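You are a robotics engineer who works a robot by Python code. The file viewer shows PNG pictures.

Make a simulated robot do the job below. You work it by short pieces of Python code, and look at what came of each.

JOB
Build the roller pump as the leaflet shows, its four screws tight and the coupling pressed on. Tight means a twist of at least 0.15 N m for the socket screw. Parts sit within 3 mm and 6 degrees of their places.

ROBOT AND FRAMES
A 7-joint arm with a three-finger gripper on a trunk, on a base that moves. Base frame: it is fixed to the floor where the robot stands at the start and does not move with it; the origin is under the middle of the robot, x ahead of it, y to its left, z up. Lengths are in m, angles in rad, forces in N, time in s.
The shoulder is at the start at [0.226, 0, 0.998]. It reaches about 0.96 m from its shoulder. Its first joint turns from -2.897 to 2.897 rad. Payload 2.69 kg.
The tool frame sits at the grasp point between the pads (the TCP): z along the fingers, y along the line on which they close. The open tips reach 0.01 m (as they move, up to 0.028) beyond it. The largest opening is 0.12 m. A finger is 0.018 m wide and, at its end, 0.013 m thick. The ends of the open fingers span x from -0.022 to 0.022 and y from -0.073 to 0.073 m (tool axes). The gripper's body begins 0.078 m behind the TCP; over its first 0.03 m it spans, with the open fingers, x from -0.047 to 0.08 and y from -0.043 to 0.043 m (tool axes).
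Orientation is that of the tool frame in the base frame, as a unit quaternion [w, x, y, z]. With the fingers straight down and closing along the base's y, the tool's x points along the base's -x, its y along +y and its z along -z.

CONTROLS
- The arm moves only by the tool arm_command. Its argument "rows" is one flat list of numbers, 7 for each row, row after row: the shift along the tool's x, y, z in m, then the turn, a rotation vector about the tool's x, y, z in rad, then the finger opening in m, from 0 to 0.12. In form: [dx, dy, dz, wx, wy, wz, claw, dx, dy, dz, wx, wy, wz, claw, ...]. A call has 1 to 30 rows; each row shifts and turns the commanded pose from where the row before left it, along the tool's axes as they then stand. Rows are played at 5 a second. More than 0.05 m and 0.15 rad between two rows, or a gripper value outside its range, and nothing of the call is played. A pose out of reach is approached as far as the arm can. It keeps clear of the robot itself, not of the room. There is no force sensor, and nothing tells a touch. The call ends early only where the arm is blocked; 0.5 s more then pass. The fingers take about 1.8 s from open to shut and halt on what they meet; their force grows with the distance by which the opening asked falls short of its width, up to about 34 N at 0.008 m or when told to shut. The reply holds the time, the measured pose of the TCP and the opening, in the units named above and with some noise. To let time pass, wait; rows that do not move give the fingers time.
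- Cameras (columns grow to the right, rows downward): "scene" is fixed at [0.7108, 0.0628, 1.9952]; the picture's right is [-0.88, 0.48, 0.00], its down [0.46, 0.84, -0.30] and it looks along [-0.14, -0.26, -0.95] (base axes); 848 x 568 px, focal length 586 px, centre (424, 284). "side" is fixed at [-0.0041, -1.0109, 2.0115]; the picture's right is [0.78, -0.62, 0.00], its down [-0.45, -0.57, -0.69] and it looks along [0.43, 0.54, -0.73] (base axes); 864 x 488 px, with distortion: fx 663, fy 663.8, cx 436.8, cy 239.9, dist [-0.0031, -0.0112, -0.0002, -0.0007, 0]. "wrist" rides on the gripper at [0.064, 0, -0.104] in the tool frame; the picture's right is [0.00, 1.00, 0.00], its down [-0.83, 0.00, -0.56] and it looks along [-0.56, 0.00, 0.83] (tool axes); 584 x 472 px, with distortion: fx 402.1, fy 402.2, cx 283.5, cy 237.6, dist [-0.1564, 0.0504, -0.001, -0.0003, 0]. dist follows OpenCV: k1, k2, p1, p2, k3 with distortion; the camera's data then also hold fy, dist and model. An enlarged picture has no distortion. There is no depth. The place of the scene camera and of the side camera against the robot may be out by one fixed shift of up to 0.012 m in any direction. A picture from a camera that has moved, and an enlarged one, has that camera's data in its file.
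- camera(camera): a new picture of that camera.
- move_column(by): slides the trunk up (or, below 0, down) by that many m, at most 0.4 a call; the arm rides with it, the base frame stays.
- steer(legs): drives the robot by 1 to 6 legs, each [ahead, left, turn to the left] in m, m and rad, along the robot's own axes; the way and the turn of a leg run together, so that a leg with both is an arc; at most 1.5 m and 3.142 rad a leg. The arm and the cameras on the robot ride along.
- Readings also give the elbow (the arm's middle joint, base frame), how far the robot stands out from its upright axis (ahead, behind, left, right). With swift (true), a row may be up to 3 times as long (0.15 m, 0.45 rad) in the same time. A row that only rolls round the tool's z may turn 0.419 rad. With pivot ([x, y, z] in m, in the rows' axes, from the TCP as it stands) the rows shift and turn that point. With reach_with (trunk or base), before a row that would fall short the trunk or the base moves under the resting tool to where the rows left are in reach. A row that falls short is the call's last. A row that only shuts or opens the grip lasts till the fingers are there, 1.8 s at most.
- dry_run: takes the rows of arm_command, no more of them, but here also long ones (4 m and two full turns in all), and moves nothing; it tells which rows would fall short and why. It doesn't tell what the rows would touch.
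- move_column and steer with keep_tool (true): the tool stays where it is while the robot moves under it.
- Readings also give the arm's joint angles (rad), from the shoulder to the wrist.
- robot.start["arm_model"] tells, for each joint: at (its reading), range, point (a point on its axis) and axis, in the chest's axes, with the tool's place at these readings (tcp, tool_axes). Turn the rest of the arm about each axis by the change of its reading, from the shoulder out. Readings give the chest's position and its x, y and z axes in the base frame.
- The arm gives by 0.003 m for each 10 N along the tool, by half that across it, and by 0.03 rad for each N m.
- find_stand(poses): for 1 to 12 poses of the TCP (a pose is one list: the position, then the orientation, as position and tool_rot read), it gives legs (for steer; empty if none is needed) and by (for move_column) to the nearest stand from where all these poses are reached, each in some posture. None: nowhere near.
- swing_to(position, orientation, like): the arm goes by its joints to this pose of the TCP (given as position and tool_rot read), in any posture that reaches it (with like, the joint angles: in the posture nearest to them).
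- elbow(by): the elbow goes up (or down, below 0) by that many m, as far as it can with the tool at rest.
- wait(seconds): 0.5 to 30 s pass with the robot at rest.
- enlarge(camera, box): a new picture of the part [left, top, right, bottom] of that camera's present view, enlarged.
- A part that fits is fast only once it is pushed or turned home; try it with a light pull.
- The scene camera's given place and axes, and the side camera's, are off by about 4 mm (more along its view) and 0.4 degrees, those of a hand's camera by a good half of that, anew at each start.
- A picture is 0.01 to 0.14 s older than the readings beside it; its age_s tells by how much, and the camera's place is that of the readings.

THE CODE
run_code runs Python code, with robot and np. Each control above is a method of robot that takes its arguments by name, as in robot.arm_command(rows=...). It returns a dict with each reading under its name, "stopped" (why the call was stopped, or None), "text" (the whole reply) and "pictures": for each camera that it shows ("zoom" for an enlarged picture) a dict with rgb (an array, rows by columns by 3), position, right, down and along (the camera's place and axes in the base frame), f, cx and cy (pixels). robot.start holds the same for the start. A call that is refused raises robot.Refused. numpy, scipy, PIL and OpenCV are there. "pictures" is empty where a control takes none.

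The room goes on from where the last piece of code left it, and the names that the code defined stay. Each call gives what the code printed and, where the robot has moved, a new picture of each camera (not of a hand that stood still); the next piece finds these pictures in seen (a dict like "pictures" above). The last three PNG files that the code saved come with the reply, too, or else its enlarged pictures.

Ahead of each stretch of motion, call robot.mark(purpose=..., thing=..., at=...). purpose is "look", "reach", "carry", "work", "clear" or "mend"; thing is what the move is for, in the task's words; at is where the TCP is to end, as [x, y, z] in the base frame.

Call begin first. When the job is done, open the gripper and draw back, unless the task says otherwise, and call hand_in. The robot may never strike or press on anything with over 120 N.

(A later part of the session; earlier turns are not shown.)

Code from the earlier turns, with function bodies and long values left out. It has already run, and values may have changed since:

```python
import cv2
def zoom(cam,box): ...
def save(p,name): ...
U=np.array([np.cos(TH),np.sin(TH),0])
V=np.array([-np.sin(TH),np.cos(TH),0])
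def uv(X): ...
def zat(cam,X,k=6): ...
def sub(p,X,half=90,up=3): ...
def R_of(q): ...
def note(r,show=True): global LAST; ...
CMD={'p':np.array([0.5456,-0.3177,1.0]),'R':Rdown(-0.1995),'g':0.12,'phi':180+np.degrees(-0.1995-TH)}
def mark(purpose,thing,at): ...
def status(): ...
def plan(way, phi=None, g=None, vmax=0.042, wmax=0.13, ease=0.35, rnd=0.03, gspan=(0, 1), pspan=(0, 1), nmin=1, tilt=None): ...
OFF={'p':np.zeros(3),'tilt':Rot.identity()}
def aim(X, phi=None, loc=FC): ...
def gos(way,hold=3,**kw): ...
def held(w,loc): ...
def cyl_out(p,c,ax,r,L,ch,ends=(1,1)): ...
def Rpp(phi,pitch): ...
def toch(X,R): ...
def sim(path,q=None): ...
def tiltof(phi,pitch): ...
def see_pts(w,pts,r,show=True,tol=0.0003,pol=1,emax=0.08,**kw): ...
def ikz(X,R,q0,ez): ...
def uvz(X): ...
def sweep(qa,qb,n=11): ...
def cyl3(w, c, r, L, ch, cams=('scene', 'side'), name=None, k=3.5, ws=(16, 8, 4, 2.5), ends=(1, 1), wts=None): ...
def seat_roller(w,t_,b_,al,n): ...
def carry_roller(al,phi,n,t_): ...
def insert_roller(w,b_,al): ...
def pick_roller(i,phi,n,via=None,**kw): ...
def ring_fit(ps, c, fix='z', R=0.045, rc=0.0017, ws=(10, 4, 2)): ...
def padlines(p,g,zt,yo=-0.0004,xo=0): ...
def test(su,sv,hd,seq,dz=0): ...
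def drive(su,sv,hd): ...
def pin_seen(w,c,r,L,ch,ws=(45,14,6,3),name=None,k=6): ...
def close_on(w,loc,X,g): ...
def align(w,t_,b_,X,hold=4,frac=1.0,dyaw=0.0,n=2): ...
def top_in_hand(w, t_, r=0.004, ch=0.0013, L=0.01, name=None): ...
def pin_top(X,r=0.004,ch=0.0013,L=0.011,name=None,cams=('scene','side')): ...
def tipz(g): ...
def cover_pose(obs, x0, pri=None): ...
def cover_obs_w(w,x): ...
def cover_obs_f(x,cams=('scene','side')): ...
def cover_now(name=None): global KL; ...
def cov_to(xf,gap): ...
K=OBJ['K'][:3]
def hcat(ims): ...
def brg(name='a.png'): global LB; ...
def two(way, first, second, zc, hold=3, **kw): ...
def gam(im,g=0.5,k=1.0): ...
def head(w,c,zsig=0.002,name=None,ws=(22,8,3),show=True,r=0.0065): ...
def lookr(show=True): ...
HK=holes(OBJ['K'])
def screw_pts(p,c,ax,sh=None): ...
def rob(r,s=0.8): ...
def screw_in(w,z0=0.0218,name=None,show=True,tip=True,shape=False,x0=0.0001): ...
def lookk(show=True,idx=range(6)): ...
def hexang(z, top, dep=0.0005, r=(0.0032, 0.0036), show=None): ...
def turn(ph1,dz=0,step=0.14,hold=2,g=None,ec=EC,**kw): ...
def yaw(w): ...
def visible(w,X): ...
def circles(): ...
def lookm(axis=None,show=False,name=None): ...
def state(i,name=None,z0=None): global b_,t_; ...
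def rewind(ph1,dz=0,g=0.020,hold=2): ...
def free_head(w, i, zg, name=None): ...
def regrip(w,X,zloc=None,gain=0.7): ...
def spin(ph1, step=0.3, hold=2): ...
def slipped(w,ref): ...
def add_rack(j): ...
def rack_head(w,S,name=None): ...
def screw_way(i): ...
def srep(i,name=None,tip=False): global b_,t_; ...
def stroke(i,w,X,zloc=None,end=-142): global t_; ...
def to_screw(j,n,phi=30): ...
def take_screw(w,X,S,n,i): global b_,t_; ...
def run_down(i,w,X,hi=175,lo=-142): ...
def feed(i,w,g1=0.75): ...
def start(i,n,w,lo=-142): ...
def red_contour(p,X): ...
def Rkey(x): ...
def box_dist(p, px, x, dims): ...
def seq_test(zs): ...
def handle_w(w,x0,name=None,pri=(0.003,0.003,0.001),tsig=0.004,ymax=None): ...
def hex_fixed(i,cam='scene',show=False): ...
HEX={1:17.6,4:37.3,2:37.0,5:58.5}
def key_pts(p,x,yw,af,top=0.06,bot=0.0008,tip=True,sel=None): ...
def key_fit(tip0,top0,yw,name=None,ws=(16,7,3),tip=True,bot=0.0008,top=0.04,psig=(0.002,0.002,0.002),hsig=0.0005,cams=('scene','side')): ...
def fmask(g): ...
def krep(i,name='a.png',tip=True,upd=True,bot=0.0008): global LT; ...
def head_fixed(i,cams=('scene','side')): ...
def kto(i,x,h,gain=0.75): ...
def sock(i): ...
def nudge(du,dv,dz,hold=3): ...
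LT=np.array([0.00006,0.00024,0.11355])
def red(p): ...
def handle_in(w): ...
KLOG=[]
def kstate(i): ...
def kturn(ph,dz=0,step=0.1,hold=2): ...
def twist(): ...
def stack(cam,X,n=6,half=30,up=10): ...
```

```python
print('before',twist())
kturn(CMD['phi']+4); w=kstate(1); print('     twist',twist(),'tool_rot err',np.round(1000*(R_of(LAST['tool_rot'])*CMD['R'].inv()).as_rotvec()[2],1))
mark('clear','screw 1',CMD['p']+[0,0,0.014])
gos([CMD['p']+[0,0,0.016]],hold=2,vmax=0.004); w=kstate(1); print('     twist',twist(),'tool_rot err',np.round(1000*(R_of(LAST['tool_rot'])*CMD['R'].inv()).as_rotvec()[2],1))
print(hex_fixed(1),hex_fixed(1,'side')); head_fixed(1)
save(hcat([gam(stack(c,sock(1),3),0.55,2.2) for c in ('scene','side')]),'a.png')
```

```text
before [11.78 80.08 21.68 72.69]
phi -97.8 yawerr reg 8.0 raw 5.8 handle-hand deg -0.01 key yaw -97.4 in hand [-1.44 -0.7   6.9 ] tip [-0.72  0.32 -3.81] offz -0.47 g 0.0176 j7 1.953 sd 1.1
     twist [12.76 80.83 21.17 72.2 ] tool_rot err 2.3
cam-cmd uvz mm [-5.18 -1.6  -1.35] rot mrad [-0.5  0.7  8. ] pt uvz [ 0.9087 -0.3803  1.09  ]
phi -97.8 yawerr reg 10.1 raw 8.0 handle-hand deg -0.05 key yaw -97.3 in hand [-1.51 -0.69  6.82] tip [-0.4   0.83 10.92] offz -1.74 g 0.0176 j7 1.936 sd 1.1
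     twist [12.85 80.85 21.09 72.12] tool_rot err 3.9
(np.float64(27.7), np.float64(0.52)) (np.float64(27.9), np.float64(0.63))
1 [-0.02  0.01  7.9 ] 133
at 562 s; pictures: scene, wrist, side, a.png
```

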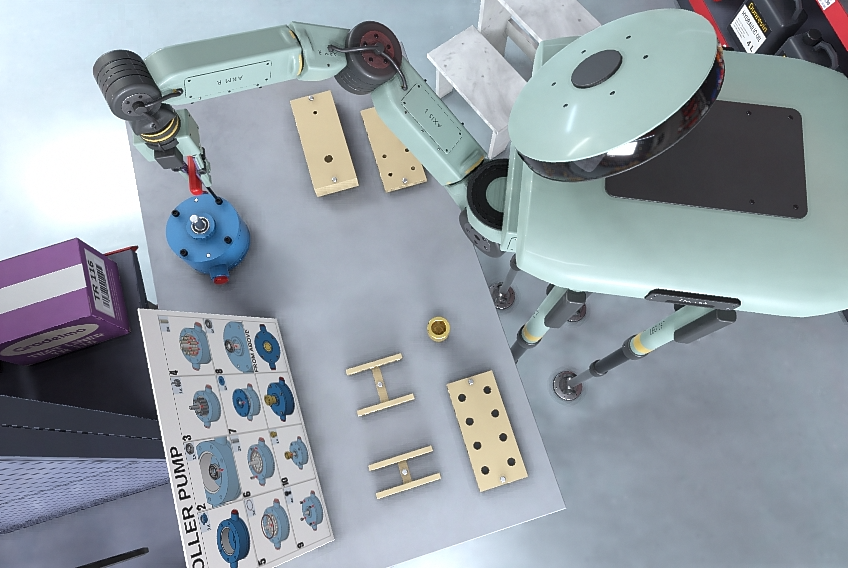

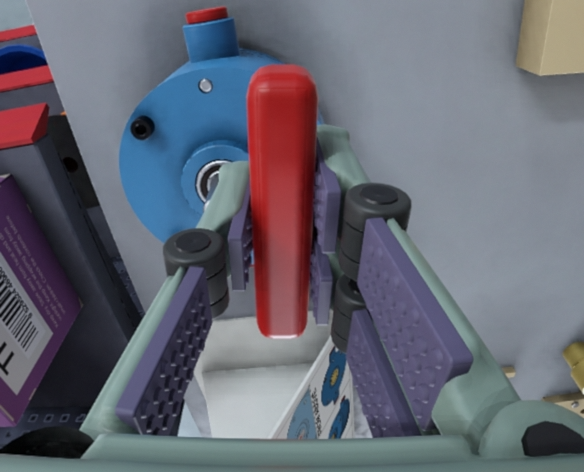

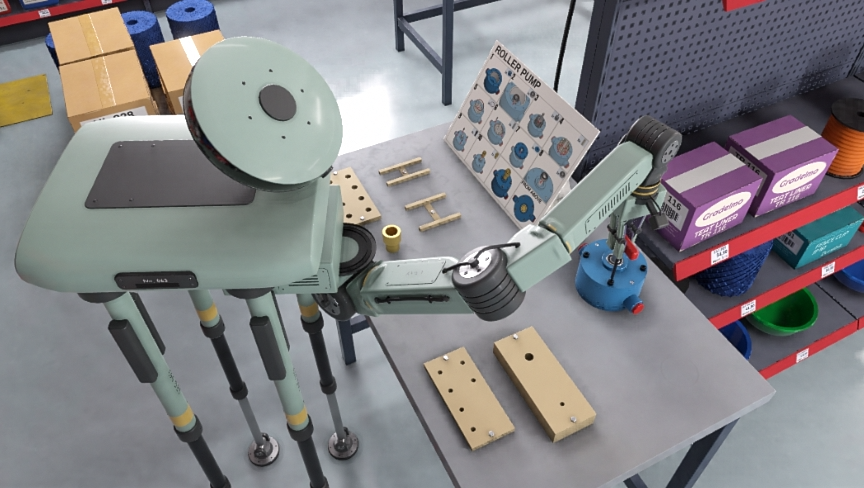

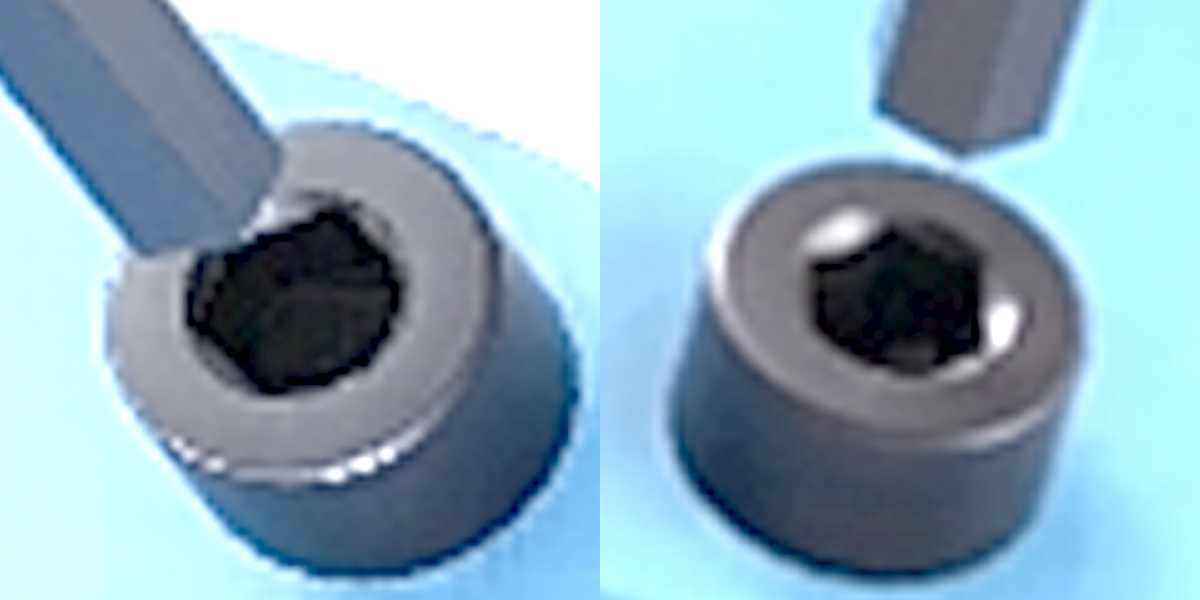

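```python
HEX[1]=27.8; KY=-0.1
def key_to(i,n,ph,via=None,off=(-4.2,-1.3,-1.8),ye=0.75):
    OFF['p']=(off[0]*U+off[1]*V+np.array([0,0,off[2]]))/1000; ph=ph-KY-ye; pre=aim(sock(i)+[0,0,0.0045],ph,LT); zt=max(CMD['p'][2],pre[2]+0.007)
    mark('carry','hex key',pre-[0,0,0.009])
    way=([np.r_[via[:2],zt]] if via is not None else [])+[np.r_[pre[:2],zt],pre]
    poses,_=plan(way,phi=ph,rnd=[0.03,0.006] if via is not None else 0.006,wmax=0.147,pspan=(0,0.97)); print('least way from the shaft',round(min(np.linalg.norm((p[0]-K)[:2]) for p in poses),3),len(poses))
    assert min(np.linalg.norm((p[0]-K)[:2]) for p in poses)>0.026
    gos(way,phi=ph,rnd=[0.03,0.006] if via is not None else 0.006,wmax=0.147,pspan=(0,0.97),hold=4)
key_to(4,2,HEX[4]+120,via=K+(HK[2]-K)*0.72+0.004*U)
w,xk=krep(4); print(twist()); status()
```

```text
least way from the shaft 0.031 35
cam-cmd uvz mm [-3.67 -0.35 -2.15] rot mrad [-0.4 -3.2  9.4] pt uvz [ 0.9946 -0.2944  1.0833]
tip-socket fixed [-0.4   0.32  4.8 ] wrist [0.17 0.92 5.18] in tool [  0.36  -0.53 113.93] lean [-6.2  1.9] [(41, 44), (66, 74)] key-hex -0.06 yawerr 12.1 off [-4.59 -0.16 -1.12] sd [0.15 0.15 0.16 0.34]
[13.19 81.94 20.94 72.69]
t 569.9 uvz [ 0.9935 -0.2933  1.0854] err uvz mm [-4.8  0.7 -0. ] rot mrad [0.  0.  5.2] g 0.0176 elbow [ 0.677 -0.356  1.161] q [0.298, 2.012, -1.328, 0.932, -1.332, 2.014, -2.436] trunk 0.037 None
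at 570 s; pictures: scene, wrist, side, a.png
```

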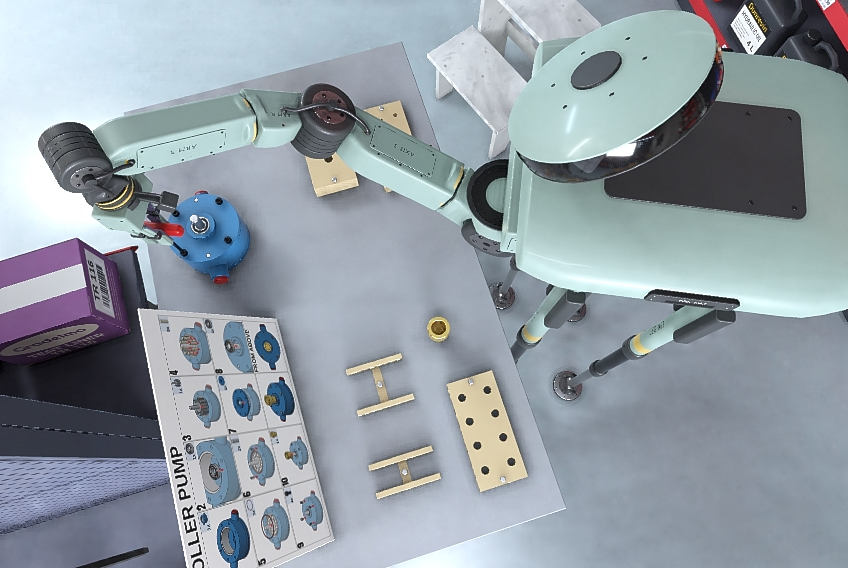

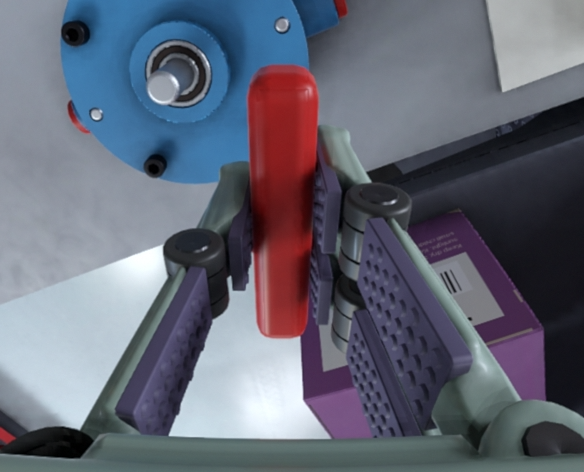

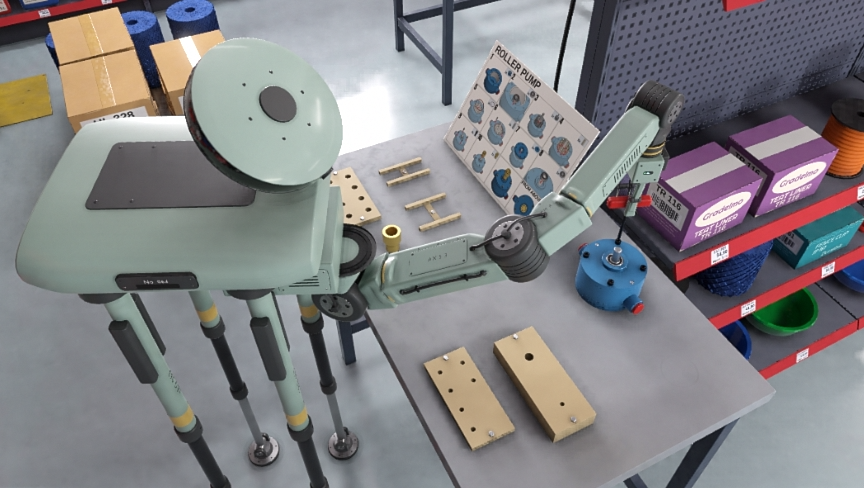

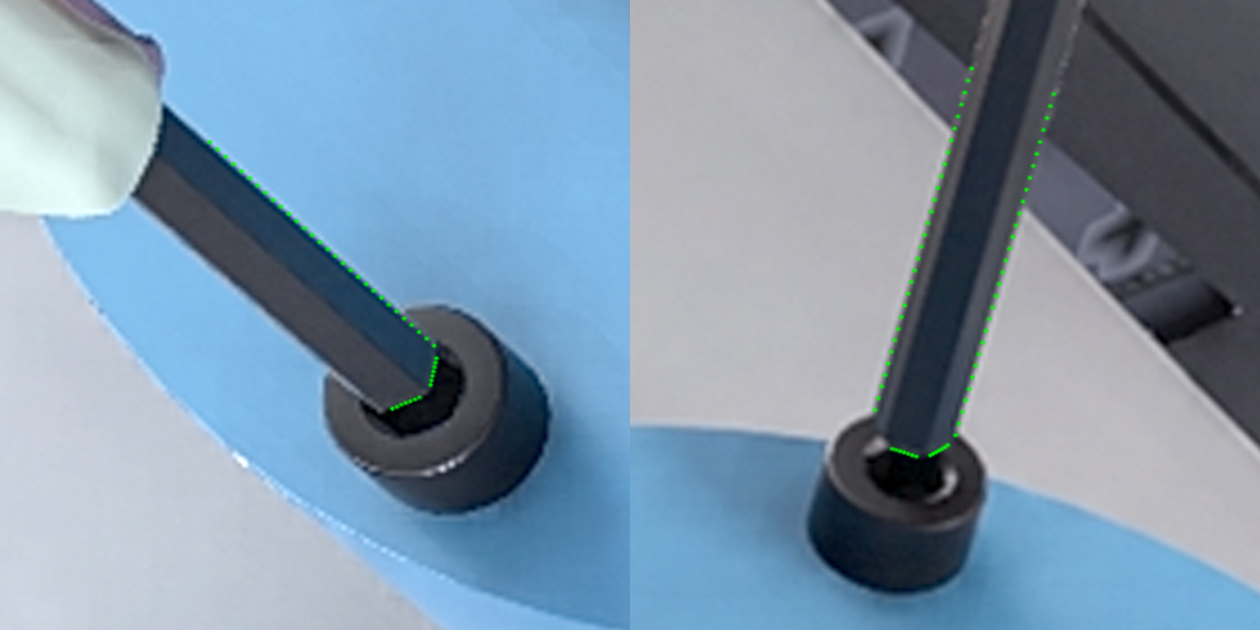

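```python
def engage(i,xk,gain=0.5,tries=3):
    t=kto(i,xk,0.0015,gain); gos([t],hold=3,vmax=0.002); w,xk=krep(i,tip=False)
    for k in range(tries):
        d=1000*uv(xk[:3]-sock(i))
        if np.linalg.norm(d)<0.42: break
        if k==tries-1: print('not centred'); return w,xk,False
        nudge(*(-0.4*d),-0.3); w,xk=krep(i,tip=False)
    h=held(w,LT)[2]-sock(i)[2]; gos([CMD['p']-[0,0,h+0.0036]],hold=2,vmax=0.0016); w,xk=krep(i,tip=False,bot=0.007)
    return w,xk,held(w,LT)[2]-sock(i)[2]<-0.0028
w,xk,ok=engage(4,xk); print(ok); status()
```

```text
cam-cmd uvz mm [-4.18 -0.89  0.22] rot mrad [ 1.  -3.2 10.1] pt uvz [ 0.9943 -0.2951  1.0824]
tip-socket fixed [-0.17  0.41  1.61] wrist [-0.2   0.41  1.61] in tool [  0.33  -0.51 113.93] lean [-6.8  0.9] [(23, 30), (51, 60)] key-hex -0.06 yawerr 12.0 off [-4.59 -0.01 -1.01] sd [0.14 0.15 0.16 0.33]
tip-socket fixed [-0.2   0.43  1.73] wrist [-0.23  0.44  1.73] in tool [  0.32  -0.53 113.93] lean [-7.   1.1] [(25, 30), (52, 60)] key-hex -0.06 yawerr 12.0 off [-4.7   0.18 -0.59] sd [0.14 0.15 0.16 0.34]
tip-socket fixed [-0.16  0.42  0.39] wrist [-0.16  0.43  0.39] in tool [  0.36  -0.54 113.93] lean [-6.3  1.3] [(25, 30), (52, 60)] key-hex -0.07 yawerr 11.9 off [-4.64  0.38 -1.63] sd [0.14 0.15 0.16 0.34]
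not centred
False
t 572.8 uvz [ 0.9947 -0.2943  1.0809] err uvz mm [-3.9  0.2 -0.6] rot mrad [0.  0.  5.2] g 0.0176 elbow [ 0.678 -0.36   1.157] q [0.305, 2.005, -1.328, 0.946, -1.332, 2.007, -2.429] trunk 0.037 None
at 573 s; pictures: scene, wrist, side, a.png
```

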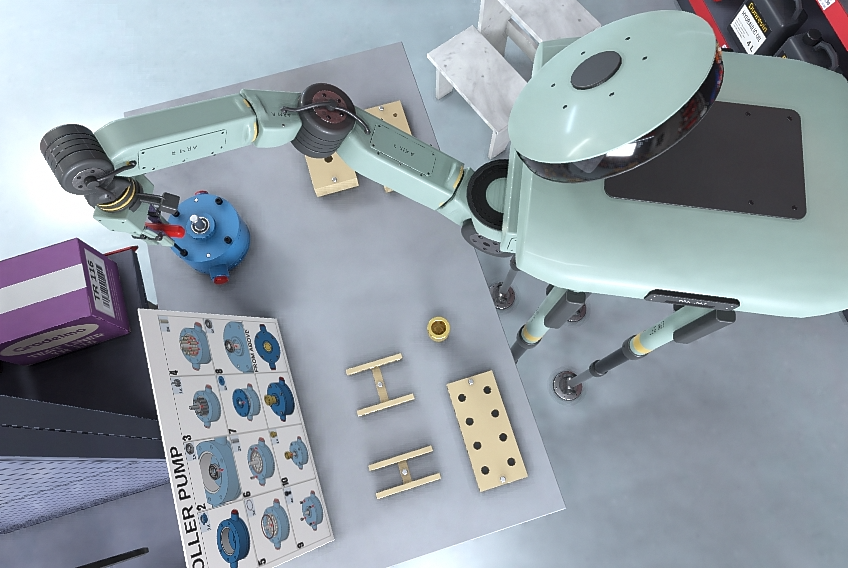

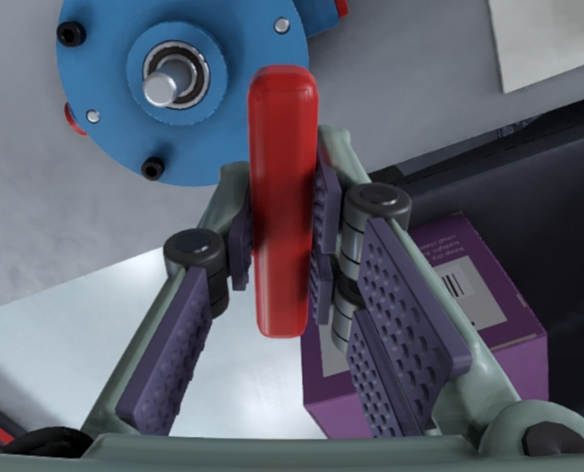

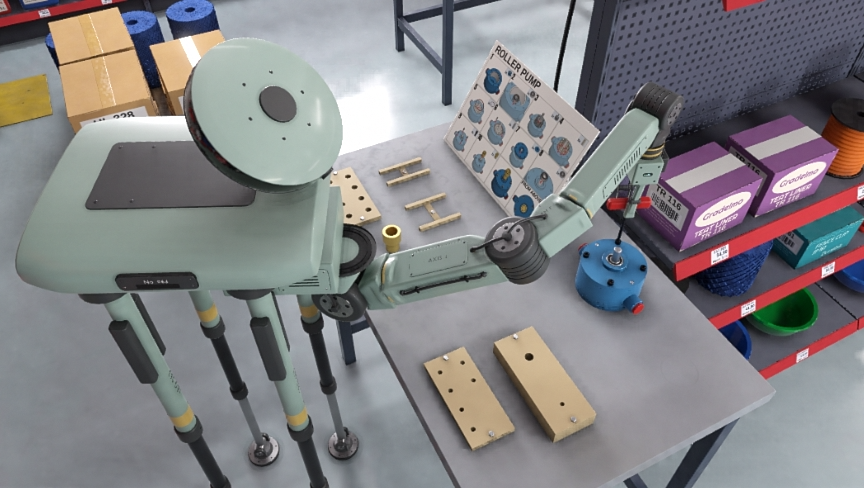

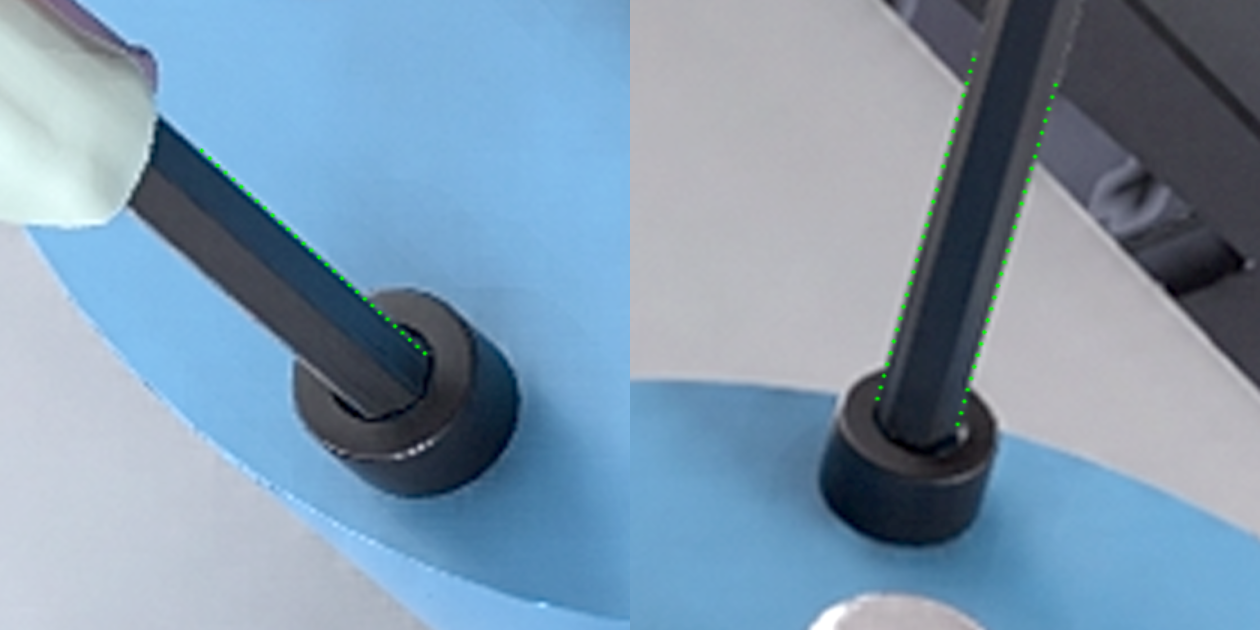

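```python
gos([CMD['p']-[0,0,0.004]],hold=2,vmax=0.0014); w,xk=krep(4,tip=False,bot=0.007); w=kstate(4); print(twist())
```

```text
cam-cmd uvz mm [-4.9   0.32  0.67] rot mrad [-2.9 -2.4  9.2] pt uvz [ 0.9938 -0.2942  1.0782]
tip-socket fixed [-0.05  0.17 -2.86] wrist [-0.09  0.21 -2.86] in tool [  0.3   -0.55 113.93] lean [-6.8  3.2] [(30, 30), (58, 60)] key-hex -0.05 yawerr 12.1 off [-4.6   0.4  -0.88] sd [0.13 0.14 0.16 0.32]
phi 156.7 yawerr reg 12.1 raw 9.2 handle-hand deg -0.31 key yaw 157.0 in hand [-1.5  -0.42  5.93] tip [-0.09  0.2  -2.86] offz -0.89 g 0.0176 j7 -2.424 sd 0.3
[13.27 82.02 20.91 72.63]
at 574 s; pictures: scene, wrist, side, a.png
```

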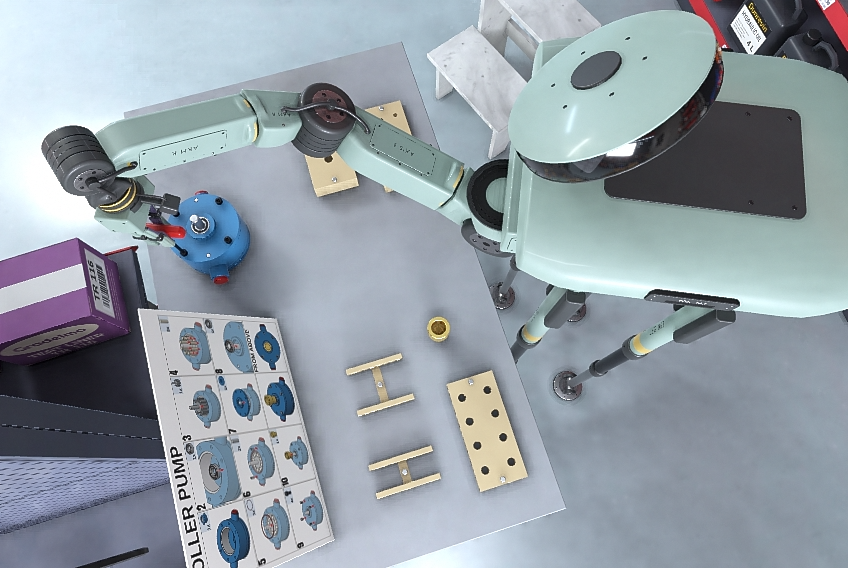

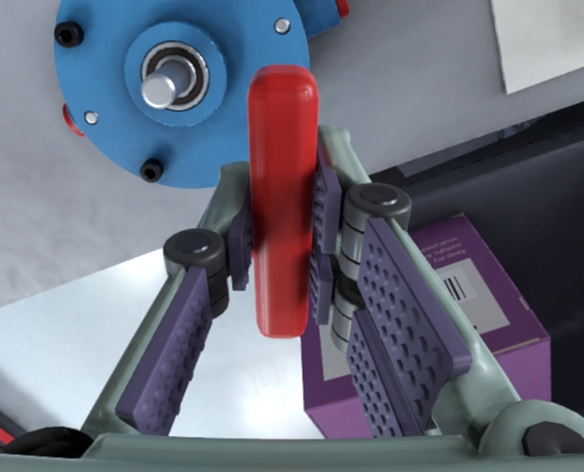

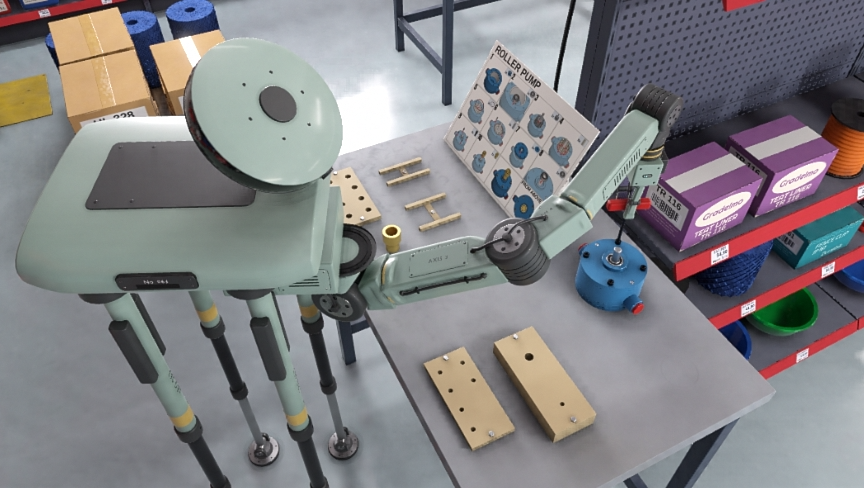

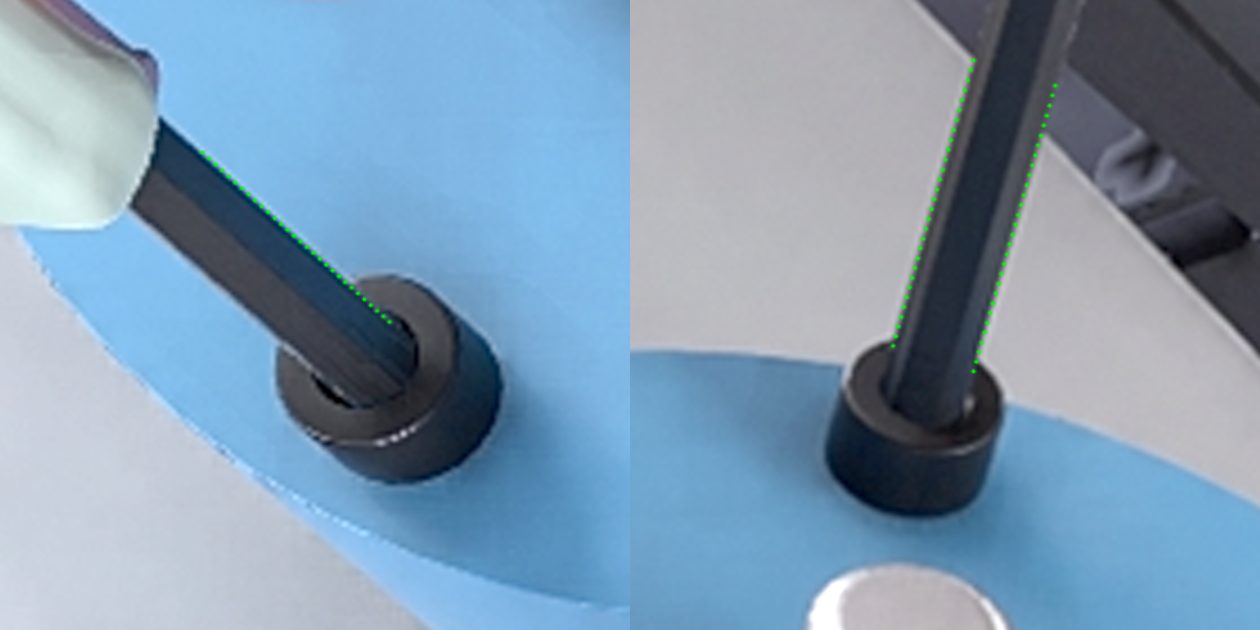

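```python
def kturn(ph,dz=0,step=0.1,hold=2): turn(ph,dz=dz,step=step,hold=hold,ec=np.zeros(3))
def kread(i):
    w=kstate(i); print('     twist',twist()); return w
mark('work','screw 2',CMD['p']-[0,0,0.003])
kturn(CMD['phi']-6,dz=-0.0018,step=0.06,hold=0); kturn(25,dz=-0.0006,step=0.14); w=kread(4)
for ph in (-35,-75):
    kturn(ph,step=0.12); w=kread(4)
    if KLOG[-1][2]>28 or LAST['grip_width']>0.0185: break
status()
```

```text
phi 25 yawerr reg 11.9 raw 11.8 handle-hand deg -0.26 key yaw 25.4 in hand [-0.13 -0.63  6.26] tip [-0.38 -0.34 -7.94] offz -3.56 g 0.0176 j7 -0.15 sd 2.0
     twist [13.16 81.98 20.83 72.53]
phi -35 yawerr reg 20.9 raw 20.7 handle-hand deg -0.48 key yaw -34.3 in hand [-0.7  -0.52  9.56] tip [ 0.06  0.26 -5.06] offz -0.68 g 0.0176 j7 0.859 sd 0.7
     twist [13.03 81.79 20.83 71.94]
phi -75 yawerr reg 28.4 raw 28.3 handle-hand deg 0.07 key yaw -73.3 in hand [-0.54 -0.71  7.08] tip [-0.15  0.35 -5.38] offz -1.0 g 0.0176 j7 1.541 sd 2.0
     twist [12.68 80.78 21.34 72.13]
t 582.9 uvz [ 0.9949 -0.2954  1.075 ] err uvz mm [-3.8 -0.8 -0.1] rot mrad [-1.7  1.1 22.4] g 0.0176 elbow [ 0.659 -0.35   1.192] q [0.328, 2.145, -1.609, 0.96, -1.066, 1.862, 1.541] trunk 0.037 None
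at 583 s; pictures: scene, wrist, side, 2539_zoom.png, 2540_zoom.png, 2541_zoom.png
```

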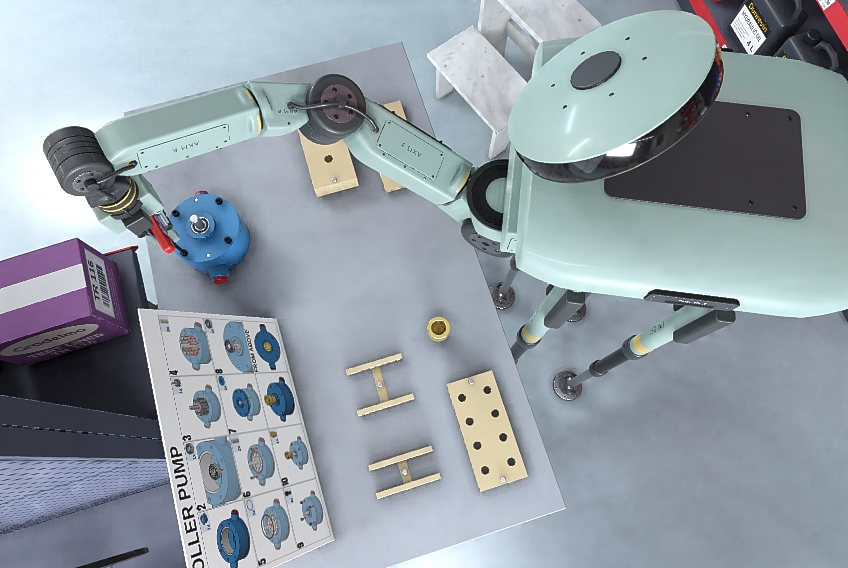

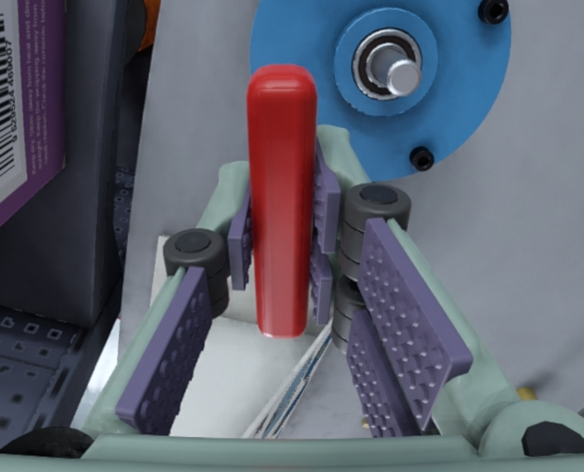

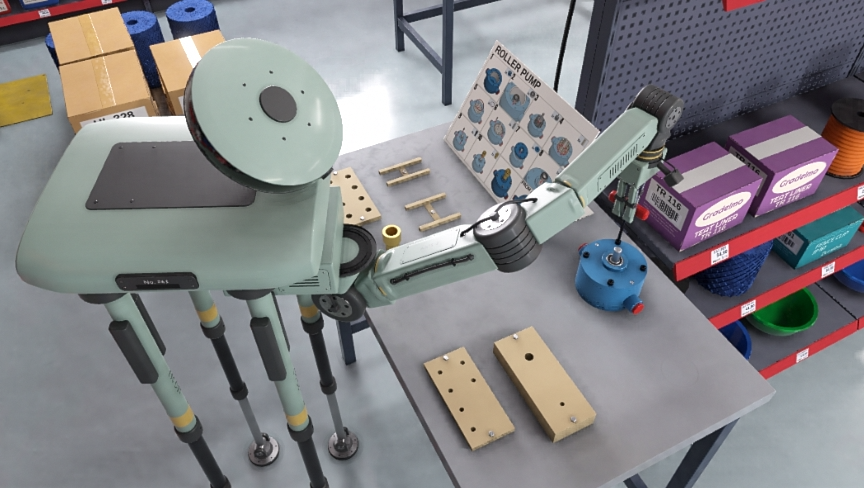

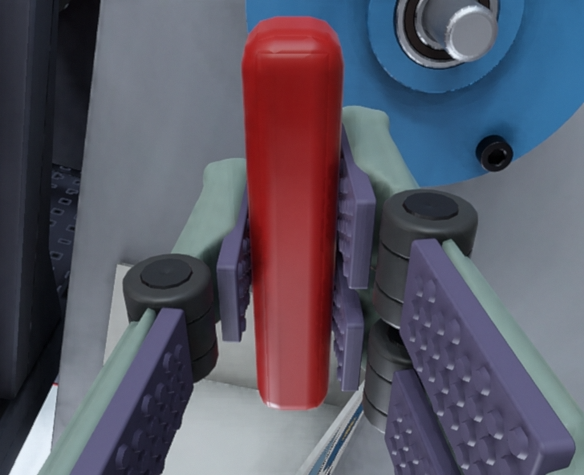

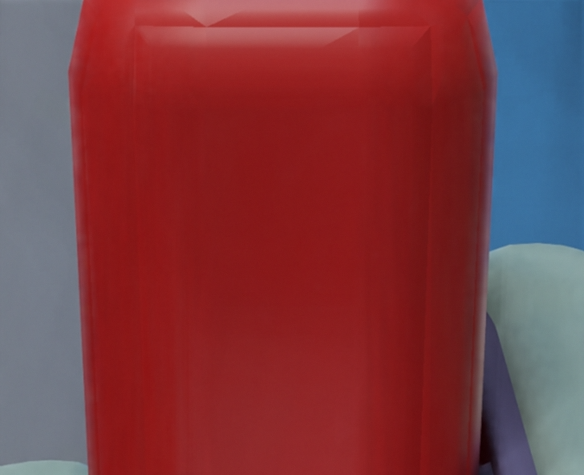

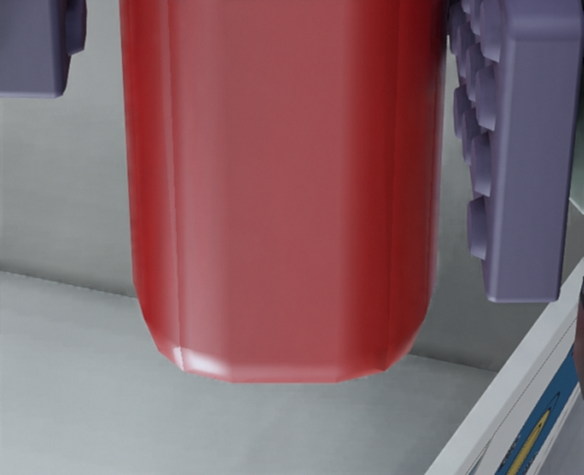

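```python
def finish(i,n,ph):
    kturn(ph,step=0.1); kread(i); a_=KLOG[-1]
    kturn(CMD['phi']+4); kread(i); b2=KLOG[-1]
    mark('clear','screw %d'%n,CMD['p']+[0,0,0.016]); gos([CMD['p']+[0,0,0.016]],hold=2,vmax=0.004); w=kread(i); c_=KLOG[-1]
    print('spring-back mrad',round(a_[3]-b2[3],1),round(a_[3]-c_[3],1),'hex expected',round((a_[1]+a_[2]*0.0573+a_[4]+8.2)%60,1),'seen',hex_fixed(i),hex_fixed(i,'side')); head_fixed(i)
    save(hcat([gam(stack(c,sock(i),2),0.55,2.2) for c in ('scene','side')]),'a.png')
finish(4,2,-95)
```

```text
phi -95 yawerr reg 21.9 raw 22.0 handle-hand deg 0.36 key yaw -93.4 in hand [-1.28 -0.74  7.06] tip [-0.05  0.45 -5.11] offz -0.74 g 0.018 j7 1.909 sd 2.0
     twist [12.12 80.42 21.67 72.61]
phi -91 yawerr reg 13.3 raw 13.2 handle-hand deg 0.03 key yaw -90.2 in hand [-1.22 -0.72  6.9 ] tip [-0.13  0.48 -5.38] offz -1.0 g 0.0176 j7 1.848 sd 2.0
     twist [12.85 81.24 21.24 72.17]
cam-cmd uvz mm [-5.76  0.8   0.73] rot mrad [ 1.1  1.9 12.6] pt uvz [ 0.9929 -0.2937  1.0919]
phi -91 yawerr reg 12.6 raw 12.6 handle-hand deg -0.04 key yaw -90.3 in hand [-0.51 -0.73  7.2 ] tip [-0.61  1.25 11.35] offz -0.27 g 0.0176 j7 1.827 sd 2.0
     twist [13.02 81.31 21.15 72.1 ]
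spring-back mrad 8.7 9.4 hex expected 34.8 seen (np.float64(30.7), np.float64(0.41)) (np.float64(39.9), np.float64(0.22))
4 [-0.05  0.09  7.74] 131
at 587 s; pictures: scene, wrist, side, a.png
```

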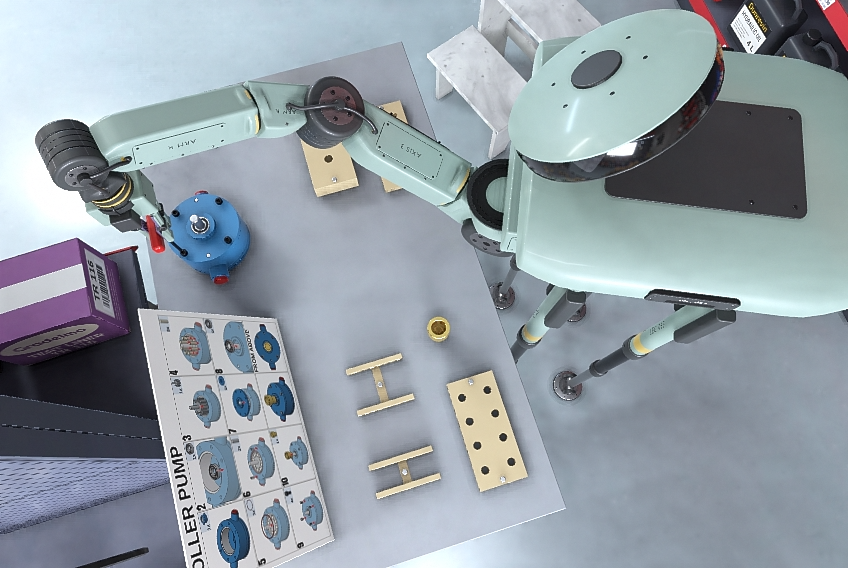

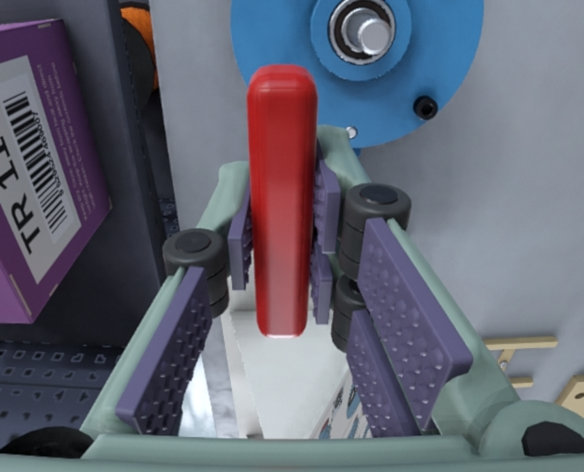

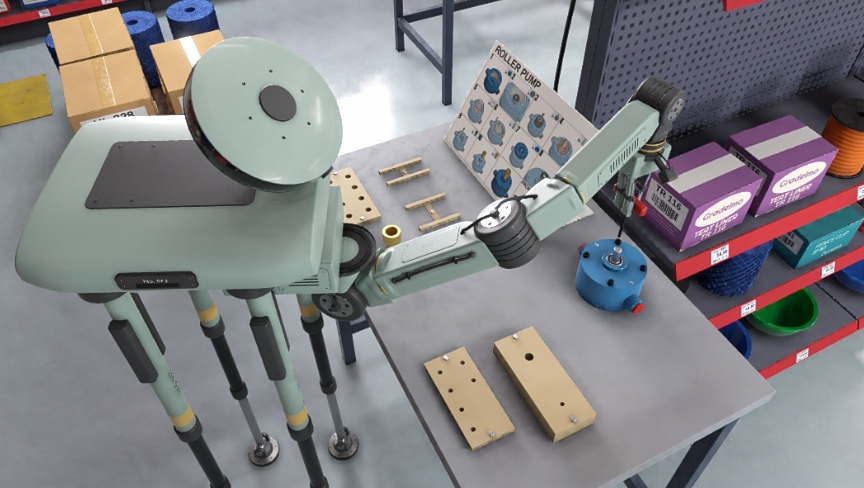

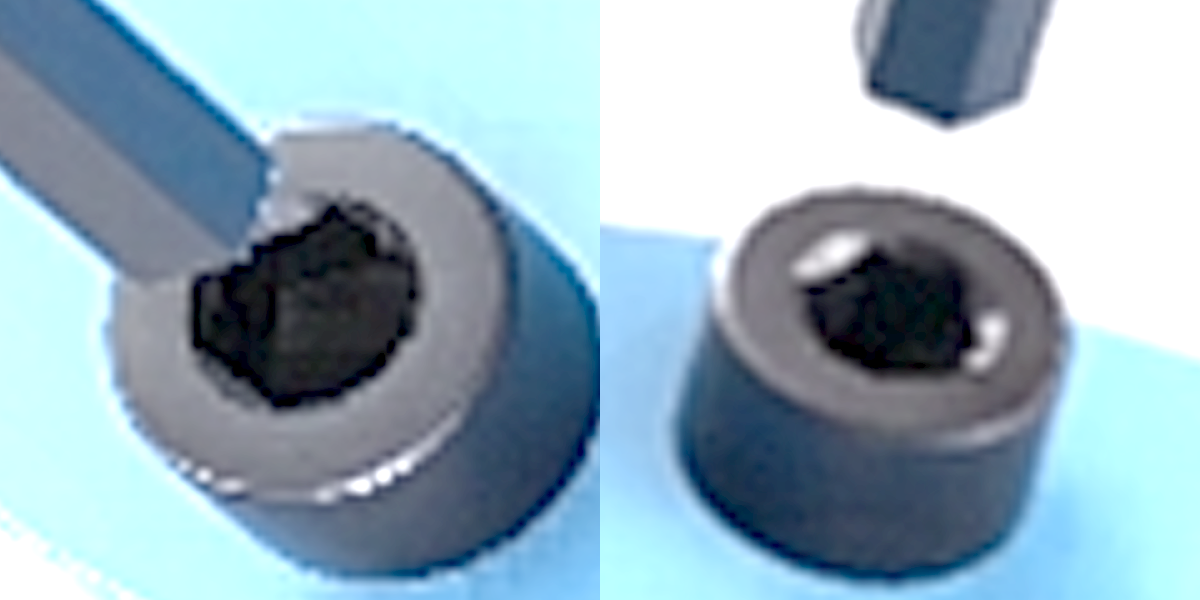

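```python
key_to(2,3,HEX[2]+120,off=(-4.6,-1.0,-1.6),ye=0.7)
w,xk=krep(2); status()
```

```text
least way from the shaft 0.043 34
cam-cmd uvz mm [-2.89 -1.29  1.2 ] rot mrad [ 1.7 -6.1 10.1] pt uvz [ 0.9115 -0.295   1.0868]
tip-socket fixed [ 0.79 -0.01  7.56] wrist [1.14 0.21 7.78] in tool [  0.6   -0.87 114.15] lean [-5.  -0.5] [(38, 44), (73, 74)] key-hex -0.12 yawerr 10.1 off [-4.17 -0.96  1.68] sd [0.27 0.43 0.94 2.  ]
t 595.1 uvz [ 0.91   -0.2947  1.0894] err uvz mm [-4.4 -1.   3.8] rot mrad [ 1.6 -4.2  5.2] g 0.0176 elbow [ 0.613 -0.423  1.162] q [0.576, 1.99, -1.18, 1.36, -1.203, 2.007, -2.224] trunk 0.037 None
at 595 s; pictures: scene, wrist, side, a.png
```

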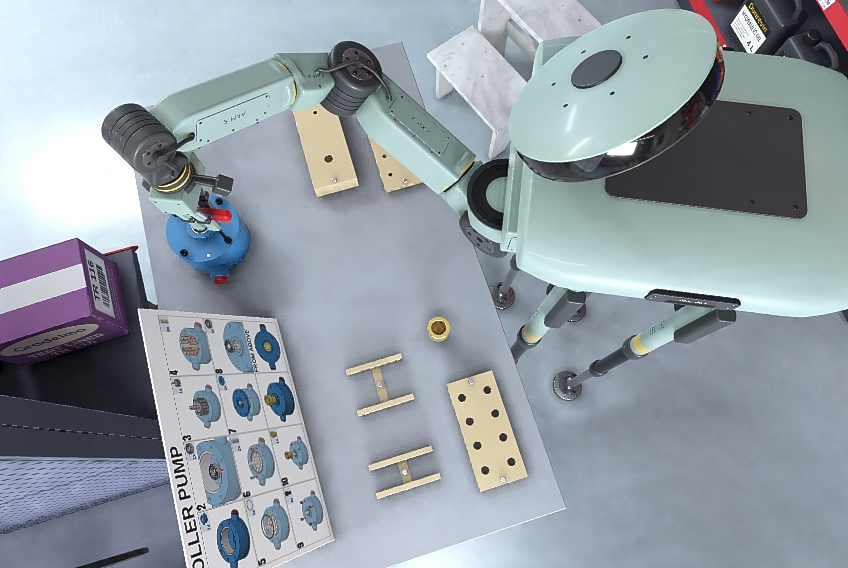

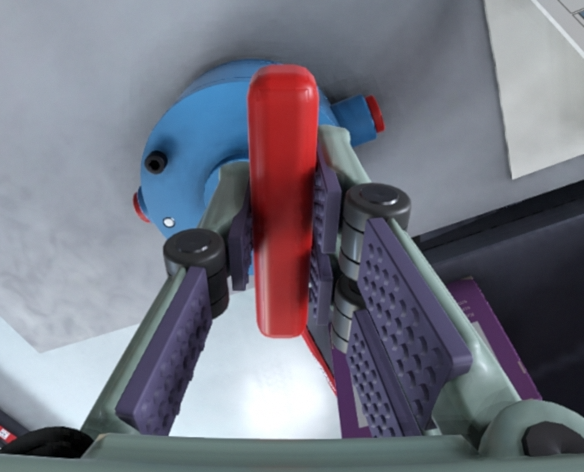

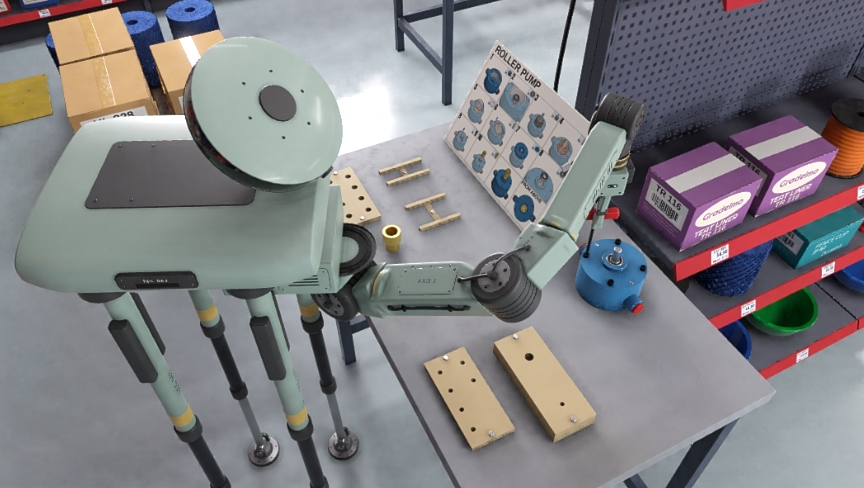

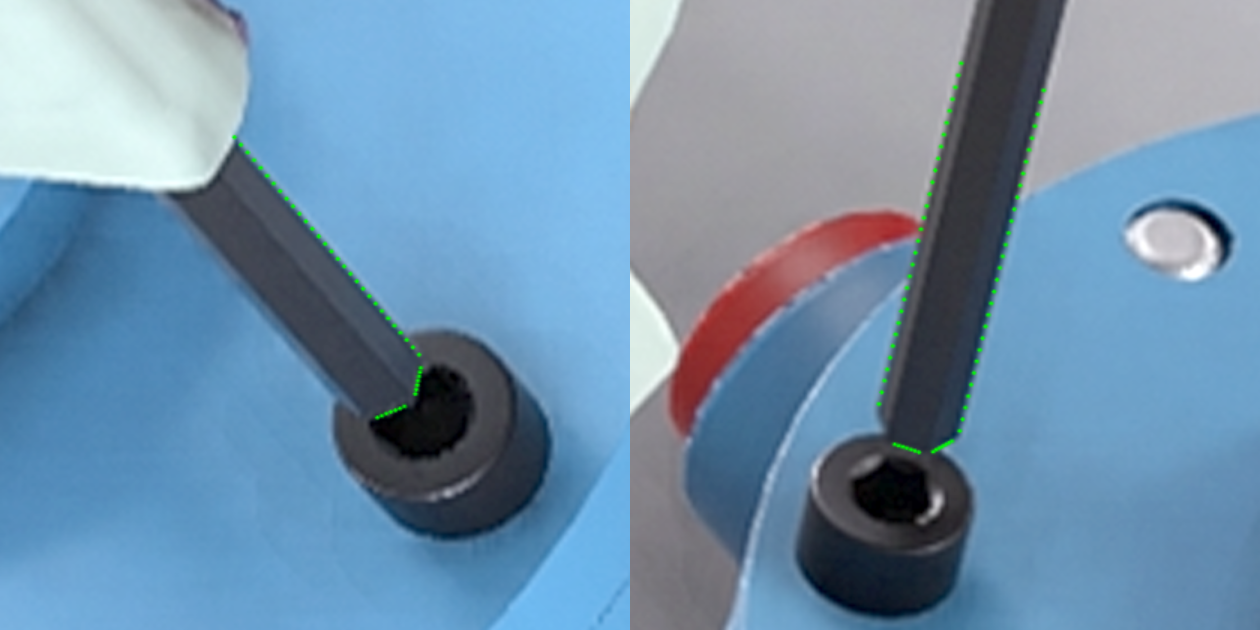

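```python
LT=np.array([0.0004,-0.0006,0.11395])
nudge(-0.5,0,-3.0,hold=4); w,xk=krep(2,upd=False); status()
```

```text
tip-socket fixed [-0.11  0.22  3.98] wrist [0.09 0.64 4.78] in tool [  0.43  -1.07 114.75] lean [-5.9  3.1] [(41, 44), (69, 74)] key-hex -0.09 yawerr 10.7 off [-4.73 -0.29  1.7 ] sd [0.27 0.46 1.01 2.  ]
t 596.2 uvz [ 0.9103 -0.2951  1.0861] err uvz mm [-3.6 -1.4  3.5] rot mrad [ 1.6 -4.2  5.2] g 0.0176 elbow [ 0.615 -0.426  1.159] q [0.581, 1.986, -1.18, 1.372, -1.203, 2.002, -2.218] trunk 0.037 None
at 596 s; pictures: scene, wrist, side, a.png
```

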